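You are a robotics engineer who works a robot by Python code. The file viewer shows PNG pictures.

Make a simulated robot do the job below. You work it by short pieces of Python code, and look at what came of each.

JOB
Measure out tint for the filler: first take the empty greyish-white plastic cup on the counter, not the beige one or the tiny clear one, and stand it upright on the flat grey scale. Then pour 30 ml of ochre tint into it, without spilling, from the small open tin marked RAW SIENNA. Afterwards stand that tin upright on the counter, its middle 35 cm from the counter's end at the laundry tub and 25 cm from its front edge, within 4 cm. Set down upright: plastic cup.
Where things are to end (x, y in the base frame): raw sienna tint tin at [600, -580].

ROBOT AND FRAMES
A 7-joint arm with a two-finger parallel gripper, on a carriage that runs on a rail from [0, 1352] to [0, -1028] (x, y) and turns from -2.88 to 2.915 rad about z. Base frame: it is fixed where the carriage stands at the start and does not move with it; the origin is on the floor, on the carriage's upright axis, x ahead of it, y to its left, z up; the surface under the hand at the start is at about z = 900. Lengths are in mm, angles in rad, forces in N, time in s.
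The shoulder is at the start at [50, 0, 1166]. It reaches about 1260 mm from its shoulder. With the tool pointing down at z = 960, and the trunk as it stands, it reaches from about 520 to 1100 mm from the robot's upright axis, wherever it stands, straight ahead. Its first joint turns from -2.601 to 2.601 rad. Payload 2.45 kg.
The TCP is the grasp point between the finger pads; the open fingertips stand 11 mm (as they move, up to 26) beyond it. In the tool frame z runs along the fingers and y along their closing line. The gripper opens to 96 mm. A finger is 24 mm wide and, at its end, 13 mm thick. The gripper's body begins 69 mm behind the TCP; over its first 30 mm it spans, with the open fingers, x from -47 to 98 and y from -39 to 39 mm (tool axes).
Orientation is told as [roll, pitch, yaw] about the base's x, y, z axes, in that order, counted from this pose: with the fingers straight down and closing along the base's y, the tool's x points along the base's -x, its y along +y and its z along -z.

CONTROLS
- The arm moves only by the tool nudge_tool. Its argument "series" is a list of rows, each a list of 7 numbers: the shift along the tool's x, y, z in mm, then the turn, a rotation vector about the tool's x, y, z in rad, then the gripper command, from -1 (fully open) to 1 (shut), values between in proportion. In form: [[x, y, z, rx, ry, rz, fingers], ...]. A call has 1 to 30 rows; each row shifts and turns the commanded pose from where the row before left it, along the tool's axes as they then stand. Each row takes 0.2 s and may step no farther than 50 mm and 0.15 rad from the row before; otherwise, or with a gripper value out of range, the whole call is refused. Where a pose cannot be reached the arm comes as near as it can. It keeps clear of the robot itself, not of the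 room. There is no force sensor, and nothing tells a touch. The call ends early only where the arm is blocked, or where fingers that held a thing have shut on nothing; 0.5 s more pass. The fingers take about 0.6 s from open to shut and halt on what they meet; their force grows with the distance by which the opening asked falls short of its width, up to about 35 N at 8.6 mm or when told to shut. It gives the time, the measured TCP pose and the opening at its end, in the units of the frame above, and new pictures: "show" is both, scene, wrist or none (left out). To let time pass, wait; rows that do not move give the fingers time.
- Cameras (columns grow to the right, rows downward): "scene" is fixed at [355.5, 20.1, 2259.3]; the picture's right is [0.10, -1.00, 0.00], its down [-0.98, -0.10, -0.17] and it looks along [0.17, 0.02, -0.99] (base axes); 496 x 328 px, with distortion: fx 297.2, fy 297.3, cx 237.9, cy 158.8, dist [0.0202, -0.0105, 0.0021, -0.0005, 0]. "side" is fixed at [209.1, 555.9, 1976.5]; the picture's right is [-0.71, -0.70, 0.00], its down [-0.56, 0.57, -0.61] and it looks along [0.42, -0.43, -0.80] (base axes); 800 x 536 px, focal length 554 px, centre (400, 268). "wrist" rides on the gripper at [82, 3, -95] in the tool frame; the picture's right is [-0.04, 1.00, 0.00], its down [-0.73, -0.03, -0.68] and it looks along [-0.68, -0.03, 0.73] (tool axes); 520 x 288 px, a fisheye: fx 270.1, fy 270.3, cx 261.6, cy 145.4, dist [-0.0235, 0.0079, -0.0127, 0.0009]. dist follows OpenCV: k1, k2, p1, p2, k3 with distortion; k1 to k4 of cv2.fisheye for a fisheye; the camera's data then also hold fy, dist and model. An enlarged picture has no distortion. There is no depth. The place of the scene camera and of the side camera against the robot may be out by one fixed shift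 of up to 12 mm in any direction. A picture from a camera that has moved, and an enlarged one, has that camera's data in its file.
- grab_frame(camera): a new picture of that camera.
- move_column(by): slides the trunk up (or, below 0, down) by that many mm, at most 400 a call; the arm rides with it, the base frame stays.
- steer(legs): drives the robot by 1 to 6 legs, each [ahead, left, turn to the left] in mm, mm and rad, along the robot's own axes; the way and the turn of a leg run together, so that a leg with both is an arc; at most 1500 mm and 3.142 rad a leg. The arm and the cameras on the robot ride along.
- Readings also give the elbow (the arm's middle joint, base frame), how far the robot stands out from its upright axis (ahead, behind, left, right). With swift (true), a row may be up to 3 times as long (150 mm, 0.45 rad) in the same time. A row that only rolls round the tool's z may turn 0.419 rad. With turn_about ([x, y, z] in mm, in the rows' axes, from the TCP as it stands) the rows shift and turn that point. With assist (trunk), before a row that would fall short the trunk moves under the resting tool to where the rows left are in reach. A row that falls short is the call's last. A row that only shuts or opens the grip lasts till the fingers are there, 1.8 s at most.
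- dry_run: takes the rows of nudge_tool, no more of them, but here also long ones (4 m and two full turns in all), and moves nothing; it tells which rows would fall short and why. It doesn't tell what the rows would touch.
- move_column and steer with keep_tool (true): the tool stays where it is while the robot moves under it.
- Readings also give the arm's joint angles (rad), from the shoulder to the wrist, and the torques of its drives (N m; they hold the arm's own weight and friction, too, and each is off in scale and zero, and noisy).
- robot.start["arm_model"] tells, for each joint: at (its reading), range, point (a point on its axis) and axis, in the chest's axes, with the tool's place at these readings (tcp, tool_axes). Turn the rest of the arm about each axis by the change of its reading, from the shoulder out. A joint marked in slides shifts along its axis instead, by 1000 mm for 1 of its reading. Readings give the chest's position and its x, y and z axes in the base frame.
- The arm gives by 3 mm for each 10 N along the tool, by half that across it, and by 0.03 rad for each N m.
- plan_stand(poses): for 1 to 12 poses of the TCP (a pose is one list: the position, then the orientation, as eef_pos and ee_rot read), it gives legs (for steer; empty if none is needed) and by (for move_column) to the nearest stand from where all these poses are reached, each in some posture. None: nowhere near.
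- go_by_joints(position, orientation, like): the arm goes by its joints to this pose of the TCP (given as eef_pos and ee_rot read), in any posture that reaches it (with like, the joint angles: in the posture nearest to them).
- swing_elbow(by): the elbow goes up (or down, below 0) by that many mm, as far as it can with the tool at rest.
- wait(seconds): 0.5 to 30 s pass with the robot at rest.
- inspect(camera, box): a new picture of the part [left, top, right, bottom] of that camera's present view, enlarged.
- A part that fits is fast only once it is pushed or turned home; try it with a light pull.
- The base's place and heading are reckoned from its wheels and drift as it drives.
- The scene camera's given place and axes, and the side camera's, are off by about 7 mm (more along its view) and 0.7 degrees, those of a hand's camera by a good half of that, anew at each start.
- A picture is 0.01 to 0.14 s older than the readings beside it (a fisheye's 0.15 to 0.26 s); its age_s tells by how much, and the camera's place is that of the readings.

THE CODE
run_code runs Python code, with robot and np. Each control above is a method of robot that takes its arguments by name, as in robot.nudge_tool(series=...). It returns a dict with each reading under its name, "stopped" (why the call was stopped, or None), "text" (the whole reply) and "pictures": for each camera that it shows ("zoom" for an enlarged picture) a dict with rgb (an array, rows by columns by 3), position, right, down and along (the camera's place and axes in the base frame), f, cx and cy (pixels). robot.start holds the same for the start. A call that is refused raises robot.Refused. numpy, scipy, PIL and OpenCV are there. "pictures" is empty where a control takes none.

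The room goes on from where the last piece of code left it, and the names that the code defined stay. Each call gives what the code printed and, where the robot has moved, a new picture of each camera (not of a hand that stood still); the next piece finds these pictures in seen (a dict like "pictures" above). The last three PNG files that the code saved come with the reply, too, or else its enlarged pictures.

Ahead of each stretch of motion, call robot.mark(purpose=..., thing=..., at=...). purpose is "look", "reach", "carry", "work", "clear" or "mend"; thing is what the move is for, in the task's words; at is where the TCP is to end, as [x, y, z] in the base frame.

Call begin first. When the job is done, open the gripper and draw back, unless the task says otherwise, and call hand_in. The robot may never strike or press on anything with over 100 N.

Request:
begin()

```text
The code runs in /workdir/runs/start0.
time: 0.0
eef_pos: [910.7, -78.3, 1171.5]
ee_rot: [0.0, 0.0, 0.001]
finger_gap: 96.0
joint angles: [0.089, 1.822, 0.229, 0.202, 0.0, -1.822, -0.089]
joint torques: [1.16, 31.41, 9.28, 7.95, 0.2, 0.18, 0.49]
elbow: [813.1, -68.1, 1363.0]
trunk travel left (down, up): [-671.0, 39.0]
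robot x, y, heading: [-1.4, 0.3, 0.0]
stands out: [957.0, 267.0, 1562.0, 1238.0]
chest position: [0.5, 0.5, 1165.3]
chest axes: [[1.0, 0.0, 0.0], [0.0, 1.0, 0.0], [0.0, 0.0, 1.0]]
at 0 s; pictures: scene, wrist, side
```

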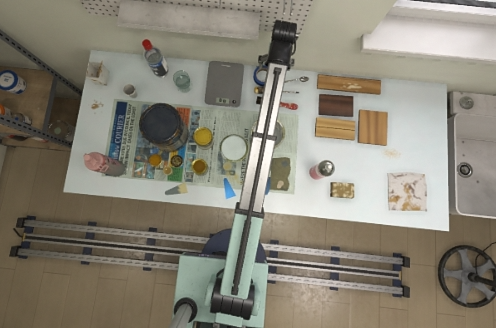

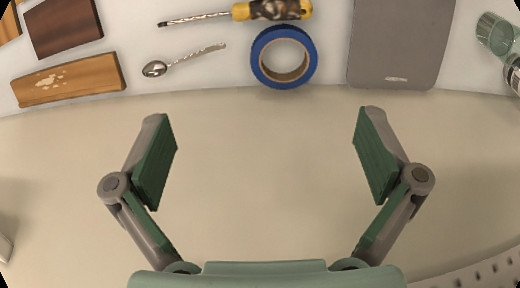

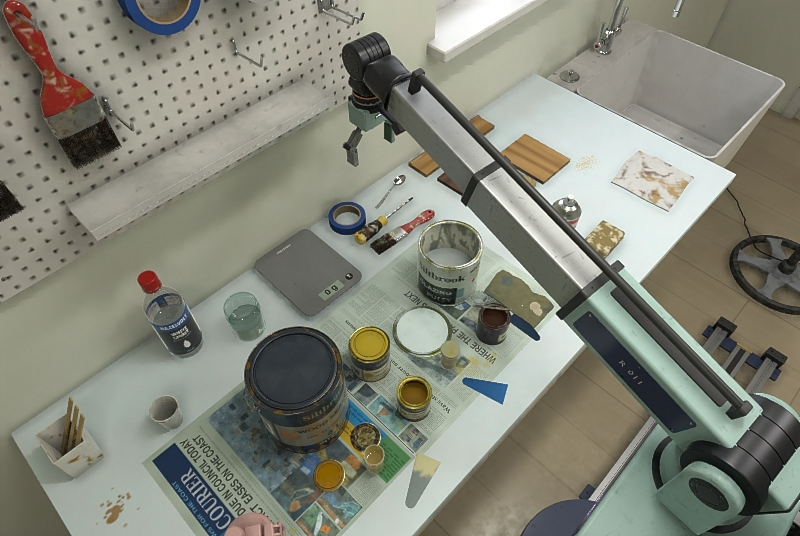

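```python
print(robot.start.keys())
print(robot.start['arm_model'])
for k,v in robot.start['pictures'].items():
    print(k,{a:b for a,b in v.items() if a!='rgb'})
r=robot.inspect(camera='side',box=[300,300,540,500])
print(r['text'])
r=robot.inspect(camera='side',box=[110,350,240,460])
r=robot.inspect(camera='side',box=[230,200,400,350])
```

```text
dict_keys(['stopped', 'text', 'time', 'eef_pos', 'ee_rot', 'finger_gap', 'joint angles', 'joint torques', 'elbow', 'trunk travel left (down, up)', 'robot x, y, heading', 'stands out', 'chest position', 'chest axes', 'pictures', 'arm_model'])
{'at': [0.08971, 1.8223, 0.22916, 0.20228, 0.0, -1.8223, -0.08954], 'range': [[-2.56563, 2.56563], [0.66323, 2.40855], [0.0, 0.29671], [0.0, 0.29671], [-2.86234, 2.86234], [-2.00713, 2.00713], [-3.00197, 3.00197]], 'point': [[50.0, 0.0, -130.0], [50.0, 0.0, 0.0], [599.1, -49.4, 141.6], [813.6, -68.6, 197.0], [813.6, -68.6, 197.0], [910.0, -77.3, 221.8], [910.0, -77.3, 156.8]], 'axis': [[0.0, 0.0, -1.0], [-0.0895, -0.996, 0.0], [0.9647, -0.0867, 0.2488], [0.9647, -0.0867, 0.2488], [0.9647, -0.0867, 0.2488], [-0.0895, -0.996, 0.0], [0.0, 0.0, -1.0]], 'slides': [False, False, True, True, False, False, False], 'tcp': [910.0, -77.3, 5.2], 'tool_axes': [[-1.0, 0.0001, 0.0], [0.0001, 1.0, 0.0], [0.0, 0.0, -1.0]]}
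scene {'position': array([ 355.5,   20.1, 2259.3]), 'right': array([ 0.0982, -0.9952,  0.    ]), 'down': array([-0.9807, -0.0967, -0.1699]), 'along': array([ 0.1691,  0.0167, -0.9855]), 'f': 297.2, 'cx': 237.9, 'cy': 158.8, 'fy': 297.3, 'dist': array([ 0.0202, -0.0105,  0.0021, -0.0005,  0.    ]), 'model': 'radial', 'age_s': 0.125}
wrist {'position': array([ 827.6,  -74.4, 1267.7]), 'right': array([4.070e-02, 9.992e-01, 1.000e-04]), 'down': array([ 0.7331, -0.0299,  0.6795]), 'along': array([ 0.6789, -0.0277, -0.7338]), 'f': 270.1, 'cx': 261.6, 'cy': 145.4, 'fy': 270.3, 'dist': array([-0.0235,  0.0079, -0.0127,  0.0009]), 'model': 'fisheye', 'age_s': 0.205}
side {'position': array([ 209.1,  555.9, 1976.5]), 'right': array([-0.714 , -0.7002,  0.    ]), 'down': array([-0.5569,  0.5679, -0.6061]), 'along': array([ 0.4244, -0.4327, -0.7954]), 'f': 554.3, 'cx': 400.0, 'cy': 268.0, 'age_s': 0.081}
2.68 times; it has an f, cx and cy of its own
at 0 s; pictures: 002_zoom.png, 003_zoom.png, 004_zoom.png
```

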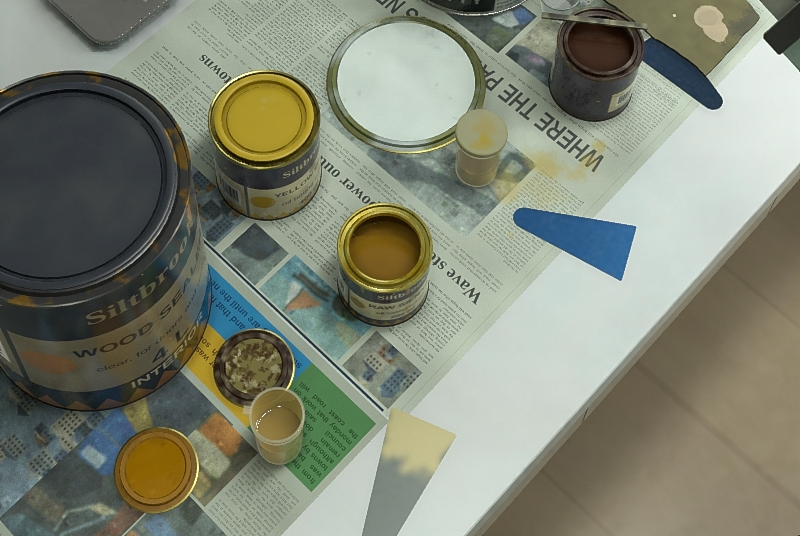

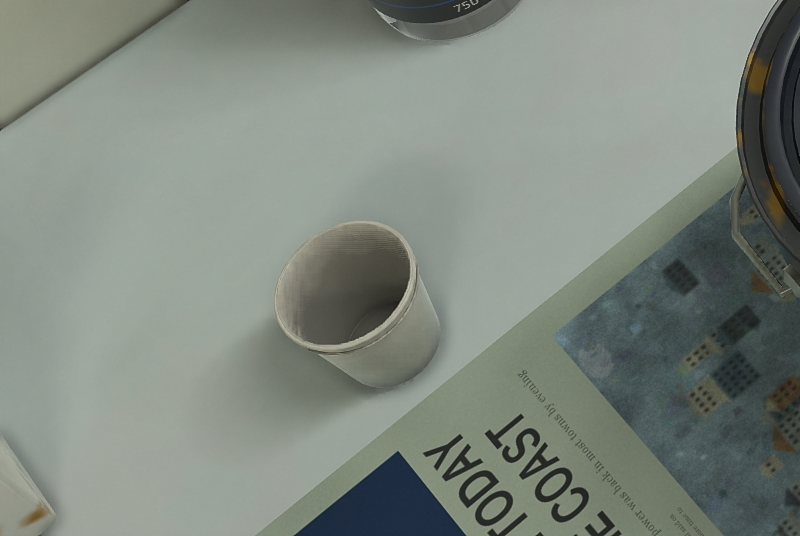

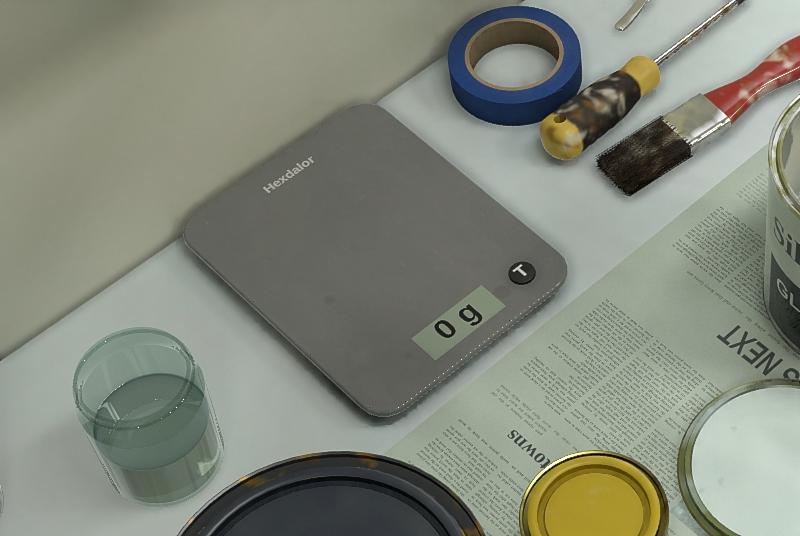

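```python
Z={}
def insp(name,cam,box):
    r=robot.inspect(camera=cam,box=box); Z[name]=r['pictures']['zoom']; print(name,{a:b for a,b in Z[name].items() if a!='rgb'}, Z[name]['rgb'].shape); return Z[name]
insp('tin_side','side',[380,370,450,425])
insp('tin_scene','scene',[180,150,222,180])
insp('cup_scene','scene',[110,77,152,105])
```

```text
tin_side {'position': array([ 209.1,  555.9, 1976.5]), 'right': array([-0.714 , -0.7002,  0.    ]), 'down': array([-0.5569,  0.5679, -0.6061]), 'along': array([ 0.4244, -0.4327, -0.7954]), 'f': 5401.7, 'cx': 253.8, 'cy': -994.0, 'age_s': 0.081} (536, 800, 3)
tin_scene {'position': array([ 355.5,   20.1, 2259.3]), 'right': array([ 0.0982, -0.9952,  0.    ]), 'down': array([-0.9807, -0.0967, -0.1699]), 'along': array([ 0.1691,  0.0167, -0.9855]), 'f': 3213.4, 'cx': 646.5, 'cy': 94.9, 'age_s': 0.125} (324, 496, 3)
cup_scene {'position': array([ 355.5,   20.1, 2259.3]), 'right': array([ 0.0982, -0.9952,  0.    ]), 'down': array([-0.9807, -0.0967, -0.1699]), 'along': array([ 0.1691,  0.0167, -0.9855]), 'f': 3441.6, 'cx': 1481.8, 'cy': 946.0, 'age_s': 0.125} (324, 496, 3)
at 0 s; pictures: 005_zoom.png, 006_zoom.png, 007_zoom.png
```

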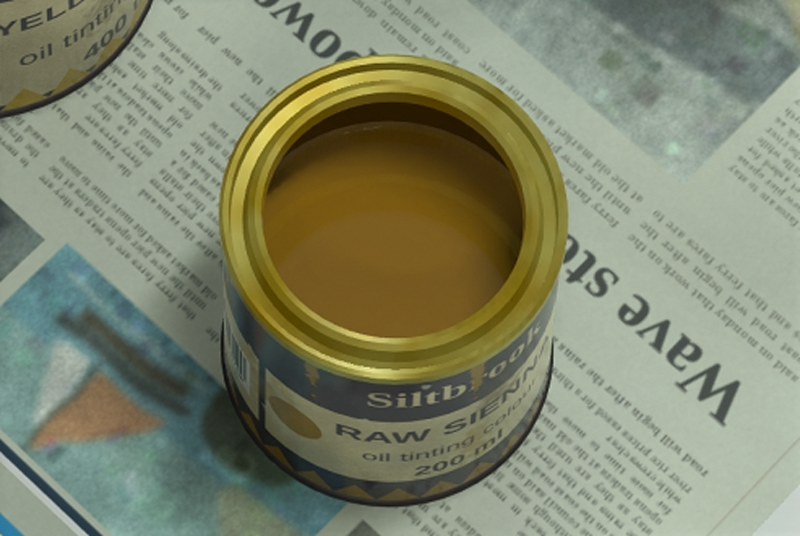

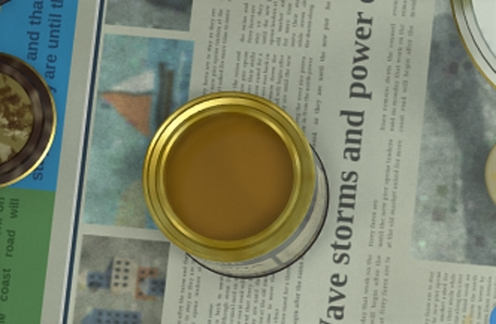

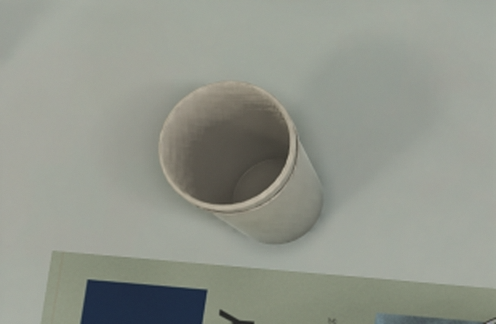

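```python
insp('sceneL','scene',[55,30,255,200])
insp('sceneM','scene',[130,50,310,200])
insp('sceneR','scene',[280,60,470,240])
```

```text
sceneL {'position': array([ 355.5,   20.1, 2259.3]), 'right': array([ 0.0982, -0.9952,  0.    ]), 'down': array([-0.9807, -0.0967, -0.1699]), 'along': array([ 0.1691,  0.0167, -0.9855]), 'f': 567.7, 'cx': 405.1, 'cy': 245.7, 'age_s': 0.125} (324, 496, 3)
sceneM {'position': array([ 355.5,   20.1, 2259.3]), 'right': array([ 0.0982, -0.9952,  0.    ]), 'down': array([-0.9807, -0.0967, -0.1699]), 'along': array([ 0.1691,  0.0167, -0.9855]), 'f': 643.4, 'cx': 286.4, 'cy': 235.3, 'age_s': 0.125} (324, 496, 3)
sceneR {'position': array([ 355.5,   20.1, 2259.3]), 'right': array([ 0.0982, -0.9952,  0.    ]), 'down': array([-0.9807, -0.0967, -0.1699]), 'along': array([ 0.1691,  0.0167, -0.9855]), 'f': 536.5, 'cx': 29.1, 'cy': 178.2, 'age_s': 0.125} (324, 496, 3)
at 0 s; pictures: 008_zoom.png, 009_zoom.png, 010_zoom.png
```

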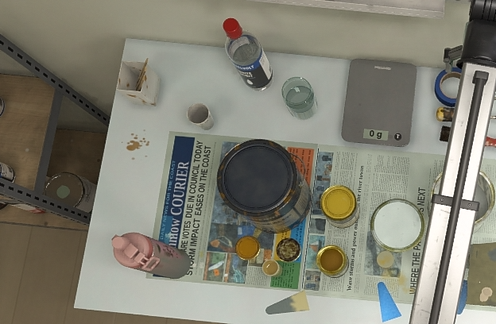

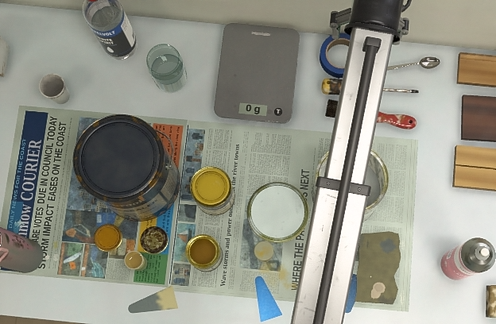

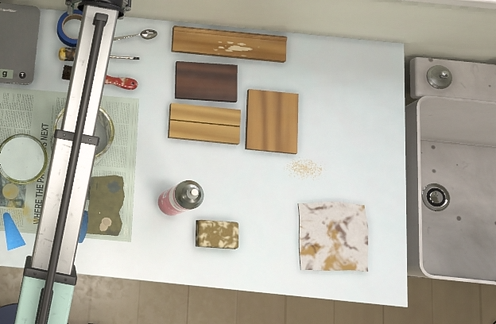

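```python
import cv2
from PIL import Image, ImageDraw
from scipy.spatial.transform import Rotation as Rot
from scipy.optimize import least_squares
np.set_printoptions(precision=3,suppress=True,linewidth=160)
S0=robot.start['pictures']
def Kof(c): return np.array([[c['f'],0,c['cx']],[0,c.get('fy',c['f']),c['cy']],[0,0,1.]])
def Rof(c): return np.array([c['right'],c['down'],c['along']],float)
def ray(c,uv):
    p=np.array(uv,float).reshape(-1,1,2)
    m=c.get('model')
    if m=='fisheye': n=cv2.fisheye.undistortPoints(p,Kof(c),np.array(c['dist'],float)).reshape(-1,2)
    elif m=='radial': n=cv2.undistortPoints(p,Kof(c),np.array(c['dist'],float)).reshape(-1,2)
    else: n=(p.reshape(-1,2)-[c['cx'],c['cy']])/c['f']
    d=np.c_[n,np.ones(len(n))]@Rof(c)
    d/=np.linalg.norm(d,axis=1)[:,None]
    return d[0] if np.ndim(uv)==1 else d
def proj(c,P):
    Q=(np.array(P,float).reshape(-1,3)-c['position'])@Rof(c).T
    m=c.get('model')
    if m=='fisheye': u=cv2.fisheye.projectPoints(Q.reshape(-1,1,3),np.zeros(3),np.zeros(3),Kof(c),np.array(c['dist'],float))[0].reshape(-1,2)
    elif m=='radial': u=cv2.projectPoints(Q.reshape(-1,1,3),np.zeros(3),np.zeros(3),Kof(c),np.array(c['dist'],float))[0].reshape(-1,2)
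    else: u=Q[:,:2]/Q[:,2:]*c['f']+[c['cx'],c['cy']]
    return u[0] if np.ndim(P)==1 else u
def onz(c,uv,z):
    d=ray(c,uv); o=np.array(c['position'],float)
    t=(z-o[2])/d[...,2]
    return o+d*np.asarray(t)[...,None]
def tri(*pairs):
    A=np.zeros((3,3));b=np.zeros(3);L=[]
    for c,uv in pairs:
        d=ray(c,uv);M=np.eye(3)-np.outer(d,d);A+=M;b+=M@c['position'];L.append((M,c['position']))
    P=np.linalg.solve(A,b)
    return P,[round(float(np.linalg.norm(M@(P-o))),1) for M,o in L]
sc,sd,wr=S0['scene'],S0['side'],S0['wrist']
print('corner FR',tri((sc,(449,231)),(sd,(735.5,175))))
print('corner BR',tri((sc,(447,84)),(sd,(534,73.5))))
print('corner BL',tri((sc,(91,50)),(sd,(11,434))))
print('FL',onz(sc,(64,192),900))
print('tin top',tri((Z['tin_side'],(394,217)),(Z['tin_scene'],(229,177))))
insp('cup_side','side',[135,385,205,440])
insp('scale_side','side',[245,220,370,325])
insp('scale_scene','scene',[195,55,255,110])
```

```text
corner FR (array([ 351.001, -921.397,  897.607]), [9.0, 9.0])
corner BR (array([1046.364, -927.841,  897.28 ]), [8.3, 8.3])
corner BL (array([1055.134,  812.892,  896.925]), [6.8, 6.8])
FL [360.898 810.926 900.   ]
tin top (array([521.121, 205.721, 963.7  ]), [6.5, 6.5])
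cup_side {'position': array([ 209.1,  555.9, 1976.5]), 'right': array([-0.714, -0.7  ,  0.   ]), 'down': array([-0.557,  0.568, -0.606]), 'along': array([ 0.424, -0.433, -0.795]), 'f': 5401.7, 'cx': 2641.5, 'cy': -1140.2, 'age_s': 0.081} (536, 800, 3)
scale_side {'position': array([ 209.1,  555.9, 1976.5]), 'right': array([-0.714, -0.7  ,  0.   ]), 'down': array([-0.557,  0.568, -0.606]), 'along': array([ 0.424, -0.433, -0.795]), 'f': 2829.4, 'cx': 872.2, 'cy': 245.0, 'age_s': 0.081} (536, 800, 3)
scale_scene {'position': array([ 355.5,   20.1, 2259.3]), 'right': array([ 0.098, -0.995,  0.   ]), 'down': array([-0.981, -0.097, -0.17 ]), 'along': array([ 0.169,  0.017, -0.986]), 'f': 1754.5, 'cx': 324.0, 'cy': 612.3, 'age_s': 0.125} (324, 496, 3)
at 0 s; pictures: 011_zoom.png, 012_zoom.png, 013_zoom.png
```

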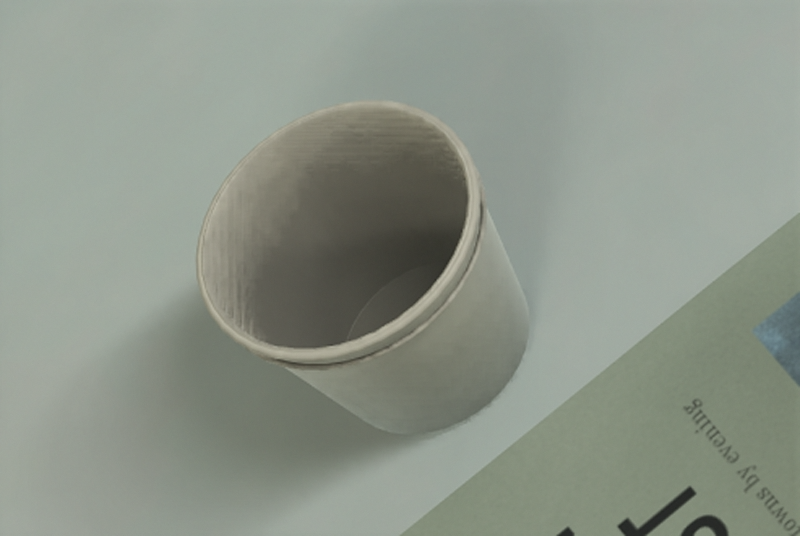

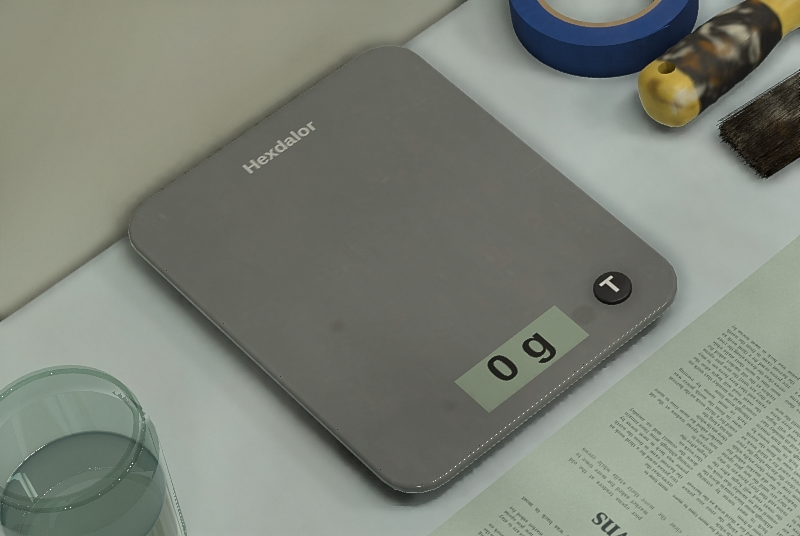

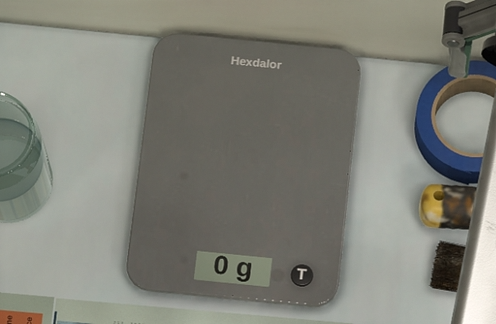

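```python
insp('grip_side','side',[325,85,415,175])
insp('grip_scene','scene',[245,40,305,90])
insp('w1','wrist',[230,0,460,110])
```

```text
grip_side {'position': array([ 209.1,  555.9, 1976.5]), 'right': array([-0.714, -0.7  ,  0.   ]), 'down': array([-0.557,  0.568, -0.606]), 'along': array([ 0.424, -0.433, -0.795]), 'f': 3301.0, 'cx': 578.7, 'cy': 1089.9, 'age_s': 0.081} (536, 800, 3)
grip_scene {'position': array([ 355.5,   20.1, 2259.3]), 'right': array([ 0.098, -0.995,  0.   ]), 'down': array([-0.981, -0.097, -0.17 ]), 'along': array([ 0.169,  0.017, -0.986]), 'f': 1929.1, 'cx': 7.2, 'cy': 770.6, 'age_s': 0.125} (324, 496, 3)
w1 {'position': array([ 827.6,  -74.4, 1267.7]), 'right': array([0.041, 0.999, 0.   ]), 'down': array([ 0.733, -0.03 ,  0.679]), 'along': array([ 0.679, -0.028, -0.734]), 'f': 427.7, 'cx': 56.1, 'cy': 457.9, 'age_s': 0.205} (520, 520, 3)
at 0 s; pictures: 014_zoom.png, 015_zoom.png, 016_zoom.png
```

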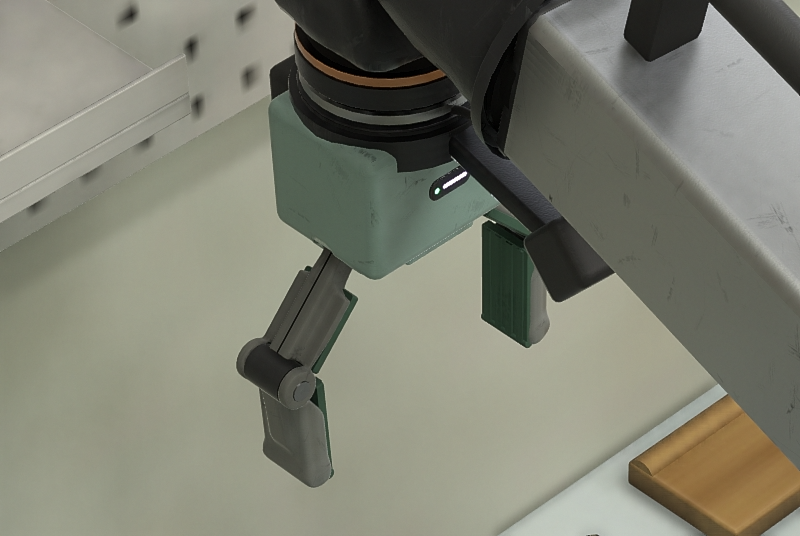

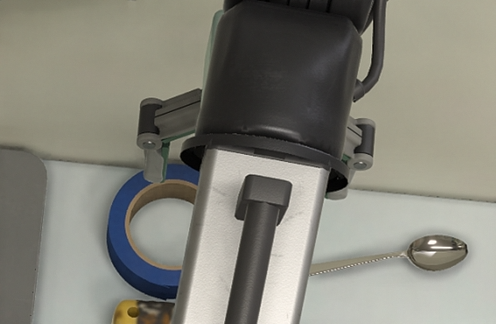

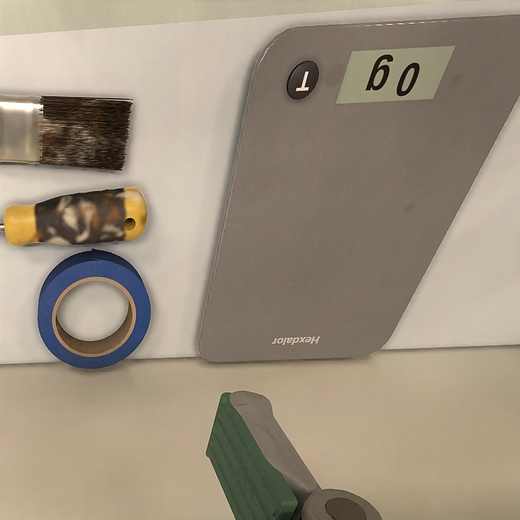

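```python
def q(name,cam,box):
    r=robot.inspect(camera=cam,box=[int(round(b)) for b in box]); Z[name]=r['pictures']['zoom']; return Z[name]
q('FRs','side',[700,150,770,200]);q('FRc','scene',[428,217,470,245])
q('BRs','side',[500,50,570,100]);q('BRc','scene',[426,70,468,98])
q('BLs','side',[0,410,70,460]);q('BLc','scene',[70,36,112,64]);q('FLc','scene',[43,178,85,206])
def grid(img,step=50):
    im=Image.fromarray(img).copy(); d=ImageDraw.Draw(im)
    for x in range(0,im.width,step):
        d.line([(x,0),(x,6)],fill=(255,0,0)); d.text((x+1,6),str(x),fill=(255,0,0))
    for y in range(0,im.height,step):
        d.line([(0,y),(6,y)],fill=(255,0,0)); d.text((7,y),str(y),fill=(255,0,0))
    return np.array(im)
Image.fromarray(np.vstack([np.hstack([Z['FRc']['rgb'],Z['BRc']['rgb']]),np.hstack([Z['BLc']['rgb'],Z['FLc']['rgb']])])).save('a.png')
Image.fromarray(np.vstack([Z['FRs']['rgb'],Z['BRs']['rgb']])).save('b.png')
Image.fromarray(Z['BLs']['rgb']).save('c.png')
```

```text
at 0 s; pictures: a.png, b.png, c.png
```

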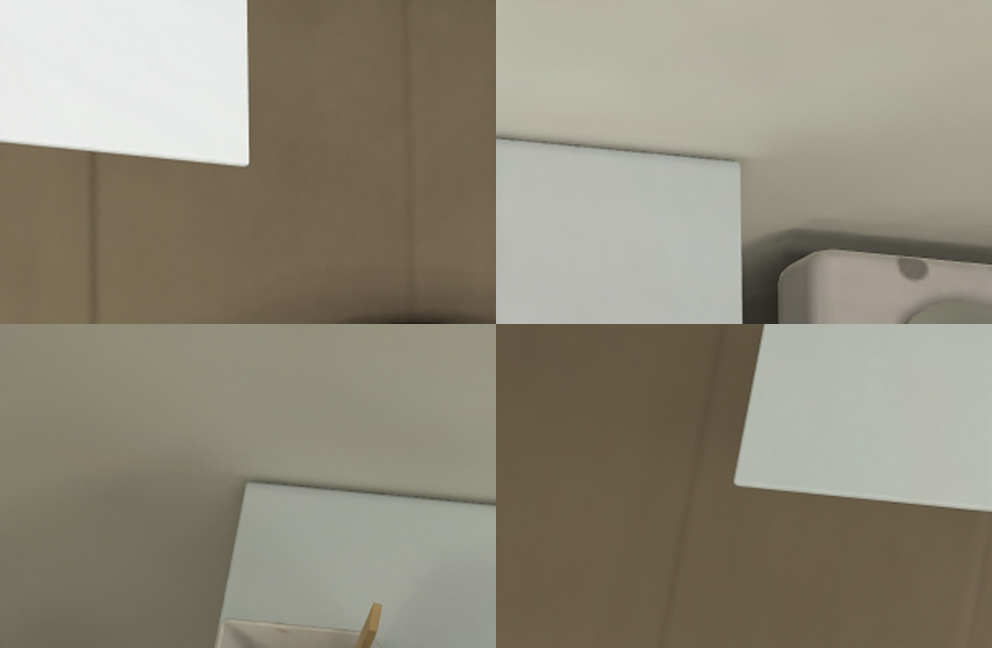

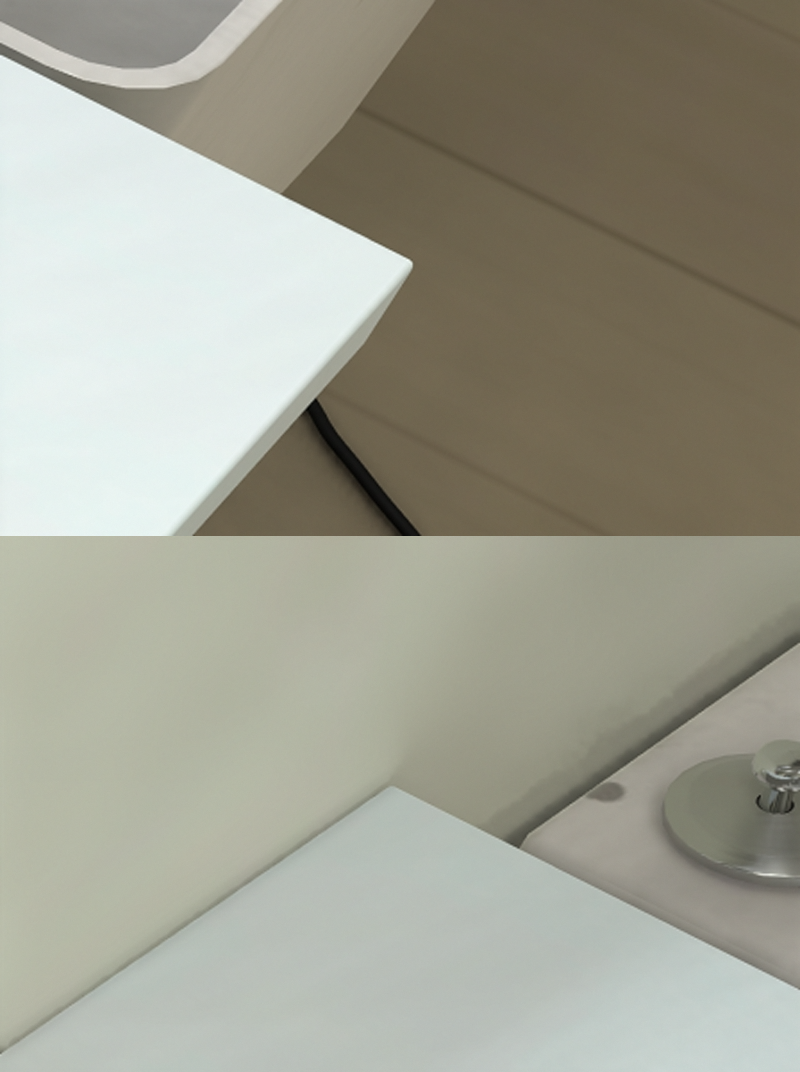

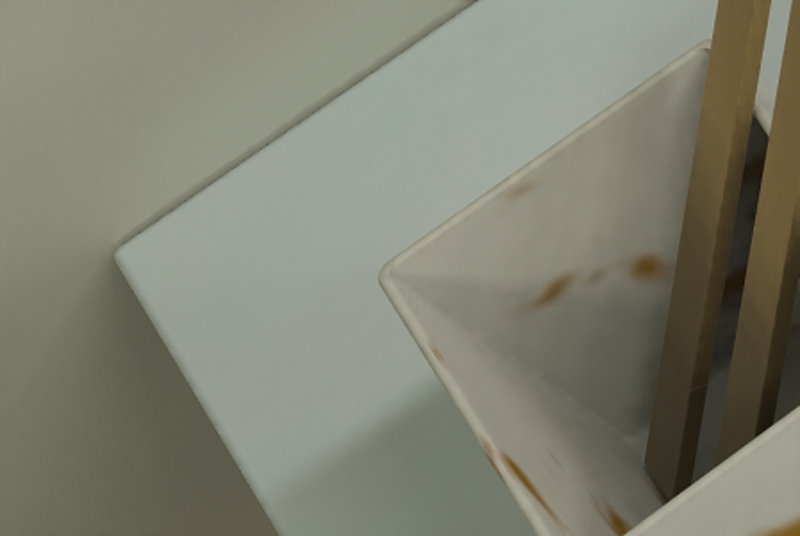

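```python
def camname(c):
    p=np.array(c['position'],float)
    if np.allclose(p,sc['position'],atol=1): return 'scene'
    if np.allclose(p,sd['position'],atol=1): return 'side'
    return 'wrist'
CAL={'scene':np.zeros(6),'side':np.zeros(6),'wrist':np.zeros(6)}
def fix(c,cal=None):
    cal=cal or CAL
    e=cal[camname(c)]; R=Rof(c); u,_,vt=np.linalg.svd(R); R=u@vt
    d=dict(c); d['position']=np.array(c['position'],float)+e[:3]@R
    R2=Rot.from_rotvec(e[3:]).as_matrix()@R
    d['right'],d['down'],d['along']=R2
    return d
OBS={
'FR':[('FRc',(249,166)),('FRs',(414,263))],
'BR':[('BRc',(245,162)),('BRs',(392,249))],
'BL':[('BLc',(246,159)),('BLs',(114,251))],
'FL':[('FLc',(238,161))],
'dBR':[('scale_side',(556,306)),('scale_scene',(272,257)),('w1',(336,104))],
'dFR':[('scale_side',(588,335)),('scale_scene',(270,286)),('w1',(352,51))],
'dFL':[('scale_side',(489,412)),('scale_scene',(193,279)),('w1',(455,46))],
'dBL':[('scale_side',(454,382)),('scale_scene',(196,250)),('w1',(433,99))],
'T':[('scale_side',(611,286)),('scale_scene',(302,274)),('w1',(304,79))],
'H':[('scale_side',(249,170)),('scale_scene',(231,60)),('w1',(319,340))],
'r':[('scale_side',(315,125)),('scale_scene',(282,65)),('w1',(272,341))],
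'tin':[('tin_side',(394,217)),('tin_scene',(229,177))],
'padR':[('grip_side',(505,333))],
}
PRI={'padR':(np.array([910.7,-78.3-48,1171.5-11]),2.0)}
def BA():
    names=list(OBS); X0=[]
    for n in names:
        o=OBS[n]
        X0.append(PRI[n][0] if n in PRI else (tri(*[(Z[a],u) for a,u in o])[0] if len(o)>1 else onz(Z[o[0][0]],o[0][1],900)))
    def res(x,verbose=False):
        cal={'scene':x[:6],'side':x[6:12],'wrist':x[12:18]}; sh=x[18:21]
        P=dict(zip(names,x[21:].reshape(-1,3))); r=[]
        for n in names:
            for a,u in OBS[n]:
                c=fix(Z[a],cal); dist=np.linalg.norm(P[n]-c['position'])
                s=max(1.2,0.5*c['f']/dist)
                e=(proj(c,P[n])-u)/s; r+=list(e)
                if verbose and np.abs(e).max()>1.5: print(n,a,e)
            if n in PRI: r+=list((P[n]-PRI[n][0])/PRI[n][1])
        r+=list((x[:3]-Rof(sc)@sh)/[4,4,7])+list((x[6:9]-Rof(sd)@sh)/[4,4,7])+list(sh/5)+list(x[12:15]/2.5)
        r+=list(x[3:6]/0.008)+list(x[9:12]/0.008)+list(x[15:18]/0.005)
        zs=np.array([P[k][2] for k in('FR','BR','BL','FL')])
        r+=list((zs-zs.mean())/0.5)+[(zs.mean()-900)/3]
        r+=[(P['FR'][0]-P['FL'][0])/2,(P['BR'][0]-P['BL'][0])/2,(P['FR'][1]-P['BR'][1])/1,(P['FL'][1]-P['BL'][1])/1,(P['FR'][0]-350)/4,(P['FR'][1]+930)/4]
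        return np.array(r)
    s=least_squares(res,np.r_[np.zeros(21),np.ravel(X0)],x_scale='jac')
    x=s.x; res(x,True)
    CAL.update({'scene':x[:6],'side':x[6:12],'wrist':x[12:18]})
    print('cost',s.cost,CAL,x[18:21])
    P=dict(zip(names,x[21:].reshape(-1,3)))
    for n in names: print(n,P[n])
    return P
PT=BA()
```

```text
cost 7.527015450151334 {'scene': array([ 3.513,  2.219,  3.165,  0.01 , -0.004,  0.002]), 'side': array([ 6.303,  1.569,  7.897, -0.003,  0.002,  0.004]), 'wrist': array([ 0.493, -0.468,  0.383, -0.001, -0.001,  0.001])} [-1.809 -3.483 -2.918]
FR [ 346.195 -929.872  899.787]
BR [1039.133 -929.9    899.78 ]
BL [1039.733  799.915  899.828]
FL [346.115 799.718 899.762]
dBR [853.25  102.169 915.889]
dFR [829.543 102.385 916.046]
dFL [829.535 162.452 916.016]
dBL [853.536 162.848 915.857]
T [841.142  77.415 918.637]
H [1016.974  152.445  917.134]
r [1017.806  111.763  915.351]
tin [513.7   197.1   962.352]
padR [ 911.981 -126.092 1161.444]
at 0 s; pictures: none, as the robot has not moved
```

```python
def fitcirc(obs,z0,fixz=None):
    def res(x):
        z=fixz if fixz is not None else x[2]
        r=[]
        for a,pts in obs:
            P=onz(fix(Z[a]),np.array(pts,float),z); r+=list(np.linalg.norm(P[:,:2]-x[:2],axis=1)-x[3])
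        if fixz is not None: r.append(x[2]-fixz)
        return r
    P=onz(fix(Z[obs[0][0]]),np.array(obs[0][1],float),z0)
    s=least_squares(res,np.r_[P.mean(0),30]); return s.x,np.round(s.fun,1)
def circ(c,r,n=72):
    t=np.linspace(0,2*np.pi,n); return np.array(c,float)+np.c_[r*np.cos(t),r*np.sin(t),0*t]
def draw(c,curves,fn=None,col=(255,0,0),up=1):
    im=Image.fromarray(c['rgb']).copy()
    if up!=1: im=im.resize((im.width*up,im.height*up),Image.LANCZOS)
    d=ImageDraw.Draw(im)
    for P in curves:
        u=(proj(fix(c),P)+0.5)*up-0.5; d.line([tuple(p) for p in u],fill=col,width=1)
    if fn: im.save(fn)
    return im
cupR=fitcirc([('cup_side',[(197,262),(212,200),(260,142),(320,108),(375,100),(430,114),(470,155),(483,205),(225,333),(203,295)]),('cup_scene',[(159,146),(175,106),(230,81),(275,96),(298,140),(175,190)])],960)
print('cup rim',cupR)
cupB=fitcirc([('cup_side',[(529,330),(515,375),(480,412),(440,430),(405,434)]),('cup_scene',[(323,200),(313,228),(280,244),(255,239)])],900,900)
print('cup base',cupB)
tinR=fitcirc([('tin_side',[(220,215),(394,55),(568,215),(394,381),(270,102),(518,102)]),('tin_scene',[(143,177),(229,92),(315,177),(229,263)])],962)
print('tin rim',tinR)
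tinI=fitcirc([('tin_side',[(262,215),(394,94),(524,215),(394,338)])],962,tinR[0][2])
print('tin inner',tinI)
tinB=fitcirc([('tin_side',[(221,365),(250,440),(320,493),(390,506),(470,483),(530,425),(553,355)]),('tin_scene',[(329,195),(305,252),(247,278),(205,266)])],900,900.5)
print('tin base',tinB)
draw(Z['cup_side'],[circ(cupR[0][:3],cupR[0][3]),circ(cupB[0][:3],cupB[0][3])],'a.png')
draw(Z['tin_side'],[circ(k[0][:3],k[0][3]) for k in (tinR,tinI,tinB)],'b.png')
Image.fromarray(np.hstack([np.array(draw(Z['cup_scene'],[circ(cupR[0][:3],cupR[0][3]),circ(cupB[0][:3],cupB[0][3])])),np.array(draw(Z['tin_scene'],[circ(k[0][:3],k[0][3]) for k in (tinR,tinI,tinB)]))])).save('c.png')
```

```text
cup rim (array([835.402, 558.942, 956.902,  27.266]), array([-0. ,  0.3,  0.3,  0.4, -0. , -0.3, -0.4,  0.3,  0.1, -0.2, -0. ,  0. , -0.4, -0.3,  0.5,  0. ]))
cup base (array([834.712, 558.824, 900.   ,  19.169]), array([-0.3,  0.1,  0.3,  0.1,  0.2, -0.1,  0.5, -0.1, -0.6,  0. ]))
tin rim (array([513.636, 196.971, 963.493,  35.001]), array([ 0.2,  0.1, -0.5,  0.1,  0.2,  0.2, -0.2, -0.4, -0.1,  0.3]))
tin inner (array([514.127, 197.271, 963.493,  26.255]), array([-0.,  0., -0.,  0.,  0.]))
tin base (array([514.294, 197.461, 900.5  ,  35.106]), array([-0.4,  0.2,  0.3,  0.2, -0.3, -0.4,  0. ,  0.1,  0.1,  0.4, -0.3,  0. ]))
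at 0 s; pictures: a.png, b.png, c.png
```

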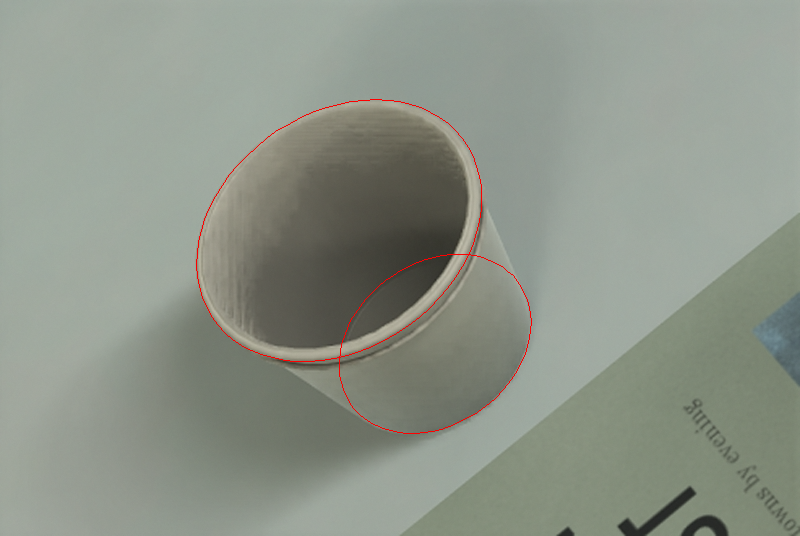

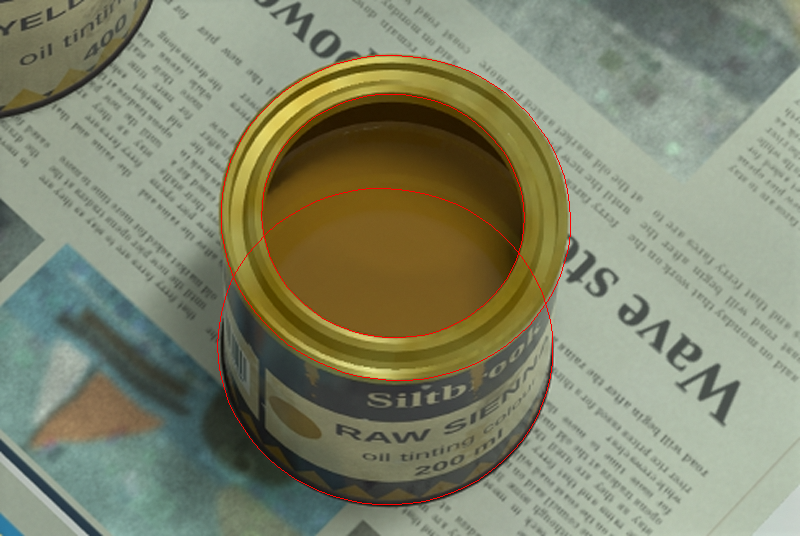

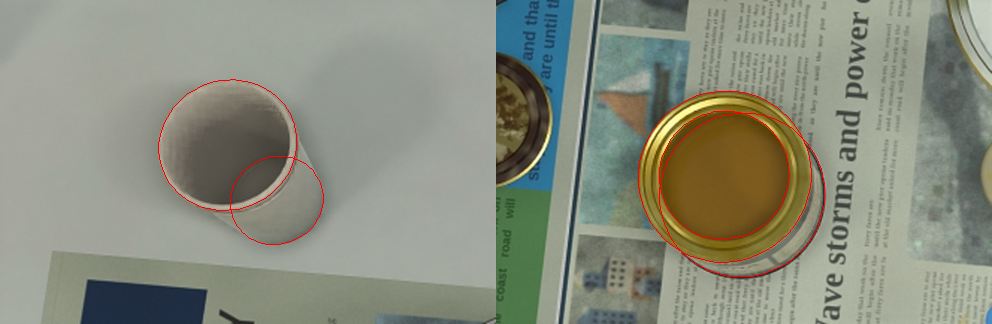

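```python
SC,SD=fix(sc),fix(sd)
for n,a,b in [('bigtin top',(160,123),(294,367)),('yellow top',(202.5,135.5),(369,343)),('bottle cap',(147,44),(148,279)),('glass top',(181,78),(241,305)),('spray top',(327,167),(570,208)),('tiny clear top',(167.5,170),(373,455)),('beige top',(227,164.5),(451,349)),('shelf FL',(116,26),(96,237)),('shelf FR',(257,39),(333,95))]:
    print(n,tri((SC,a),(SD,b)))
for z in (930,935,940,945,950): print(z,np.linalg.norm(onz(fix(Z['tin_side']),(385,121),z)[:2]-[514,197.1]))
print('scale corners',onz(fix(Z['scale_scene']),np.array([(154,31),(364,50),(336,308),(124,288)]),916))
print('sponge',onz(SC,np.array([(330,182),(355,183),(355,198),(330,197)]),925))
print('rag',onz(SC,np.array([(388,173),(425,173),(427,211),(389,210)]),903))
print('spray base',onz(SC,(316,173),900))
q('z1','side',[400,200,600,360]);q('z2','side',[40,40,400,300]);q('z3','side',[170,440,330,536])
```

```text
bigtin top (array([ 656.669,  357.016, 1093.829]), [0.2, 0.2])
yellow top (array([645.207, 194.852, 991.175]), [1.3, 1.3])
bottle cap (array([ 968.302,  443.147, 1138.057]), [0.8, 0.8])
glass top (array([899.606, 322.437, 994.827]), [0.7, 0.7])
spray top (array([ 546.17 , -332.116, 1065.191]), [4.4, 4.4])
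tiny clear top (array([485.523, 336.076, 950.347]), [0.3, 0.3])
beige top (array([530.501,  75.683, 961.761]), [3.8, 3.8])
shelf FL (array([ 915.743,  482.227, 1332.794]), [1.2, 1.2])
shelf FR (array([ 913.963,    5.975, 1343.916]), [3.7, 3.7])
930 36.4651388285778
935 34.05074459435118
940 31.637403929295825
945 29.225377835958078
950 26.81502105606103
scale corners [[1036.646  218.572  916.   ]
 [1037.619   46.203  916.   ]
 [ 816.805   47.292  916.   ]
 [ 816.242  217.087  916.   ]]
sponge [[ 507.17  -388.594  925.   ]
 [ 514.129 -499.853  925.   ]
 [ 447.59  -502.106  925.   ]
 [ 440.617 -391.782  925.   ]]
rag [[ 577.95  -656.336  903.   ]
 [ 595.303 -823.586  903.   ]
 [ 424.793 -831.647  903.   ]
 [ 411.576 -663.37   903.   ]]
spray base [ 544.758 -330.422  900.   ]
at 0 s; pictures: 024_zoom.png, 025_zoom.png, 026_zoom.png
```

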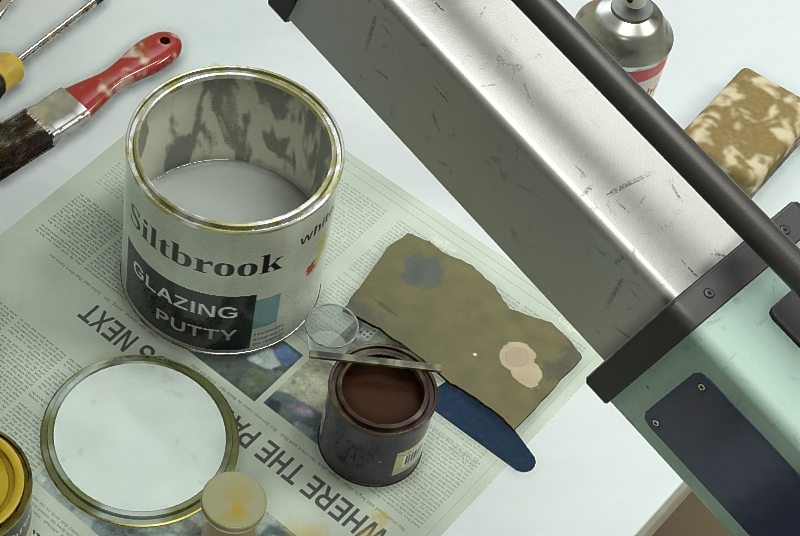

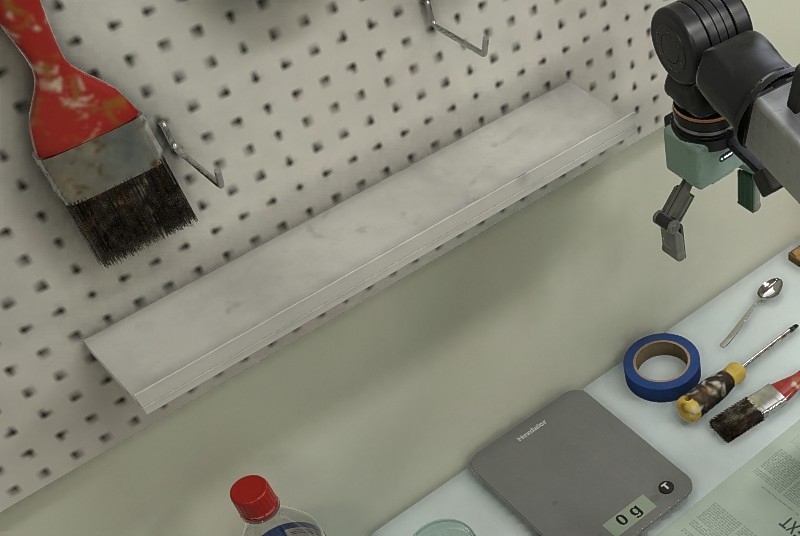

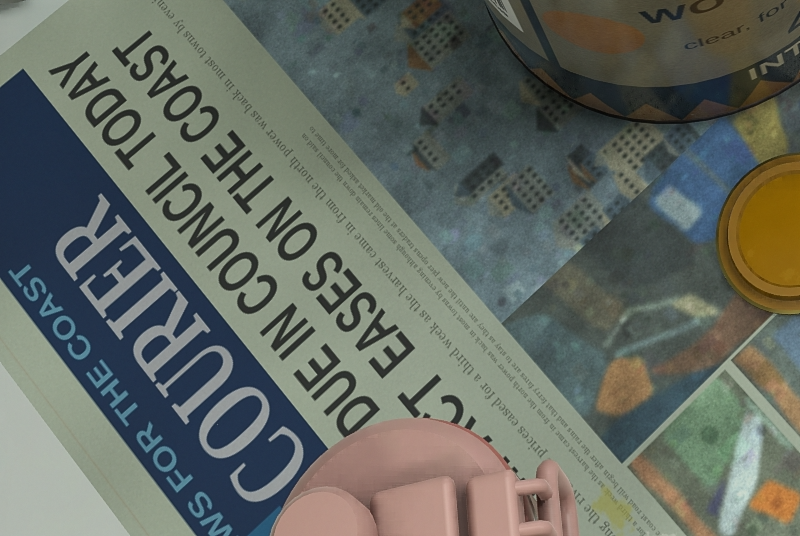

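```python
AM=robot.start['arm_model']
q('boom','side',[330,20,650,340]); q('boomc','scene',[215,10,315,260]); q('wristz','side',[325,20,445,130])
ax=np.array(AM['axis'][2]); lf=-np.array(AM['axis'][1]); upv=np.cross(ax,lf); sh=np.array([50.5,0.5,1165.3])
def rect(s,w,h): return np.array([sh+ax*s+lf*a*w+upv*b*h for a,b in[(1,1),(-1,1),(-1,-1),(1,-1),(1,1)]])
cur=[rect(s,40,40) for s in (300,400,500,600,700,800,891)]
draw(Z['boom'],cur,'a.png'); draw(Z['boomc'],cur,'b.png',up=2); draw(Z['wristz'],cur,'c.png')
def onplane(c,uv,p0,n):
    d=ray(c,uv);o=c['position'];return o+d*((np.array(p0)-o)@n/(d@n))
T0=np.array(robot.start['eef_pos']); G=fix(Z['grip_side'])
for n,uv,dx in[('R pad top +x',(482,222),11),('R pad top -x',(528,248),-11),('R pad bot +x',(482,318),11),('R pad bot -x',(528,347),-11),('L prox lo',(317,372),-11),('L prox hi',(357,298),-11),('L knuckle',(301,389),-14),('L pad top',(322,380),-11),('L pad bot',(333,473),-11)]:
    print(n,onplane(G,uv,T0+[dx+1,0,0],np.array([1.,0,0]))-T0)
```

```text
R pad top +x [ 12.    -47.552  35.125]
R pad top -x [-10.    -49.329  34.64 ]
R pad bot +x [ 12.    -46.208  -8.17 ]
R pad bot -x [-10.    -48.62  -10.484]
L prox lo [-10.     53.87   39.242]
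L prox hi [-10.     33.435  59.654]
L knuckle [-13.     64.088  39.656]
L pad top [-10.     51.905  34.487]
L pad bot [-10.     50.16   -9.496]
at 0 s; pictures: a.png, b.png, c.png
```

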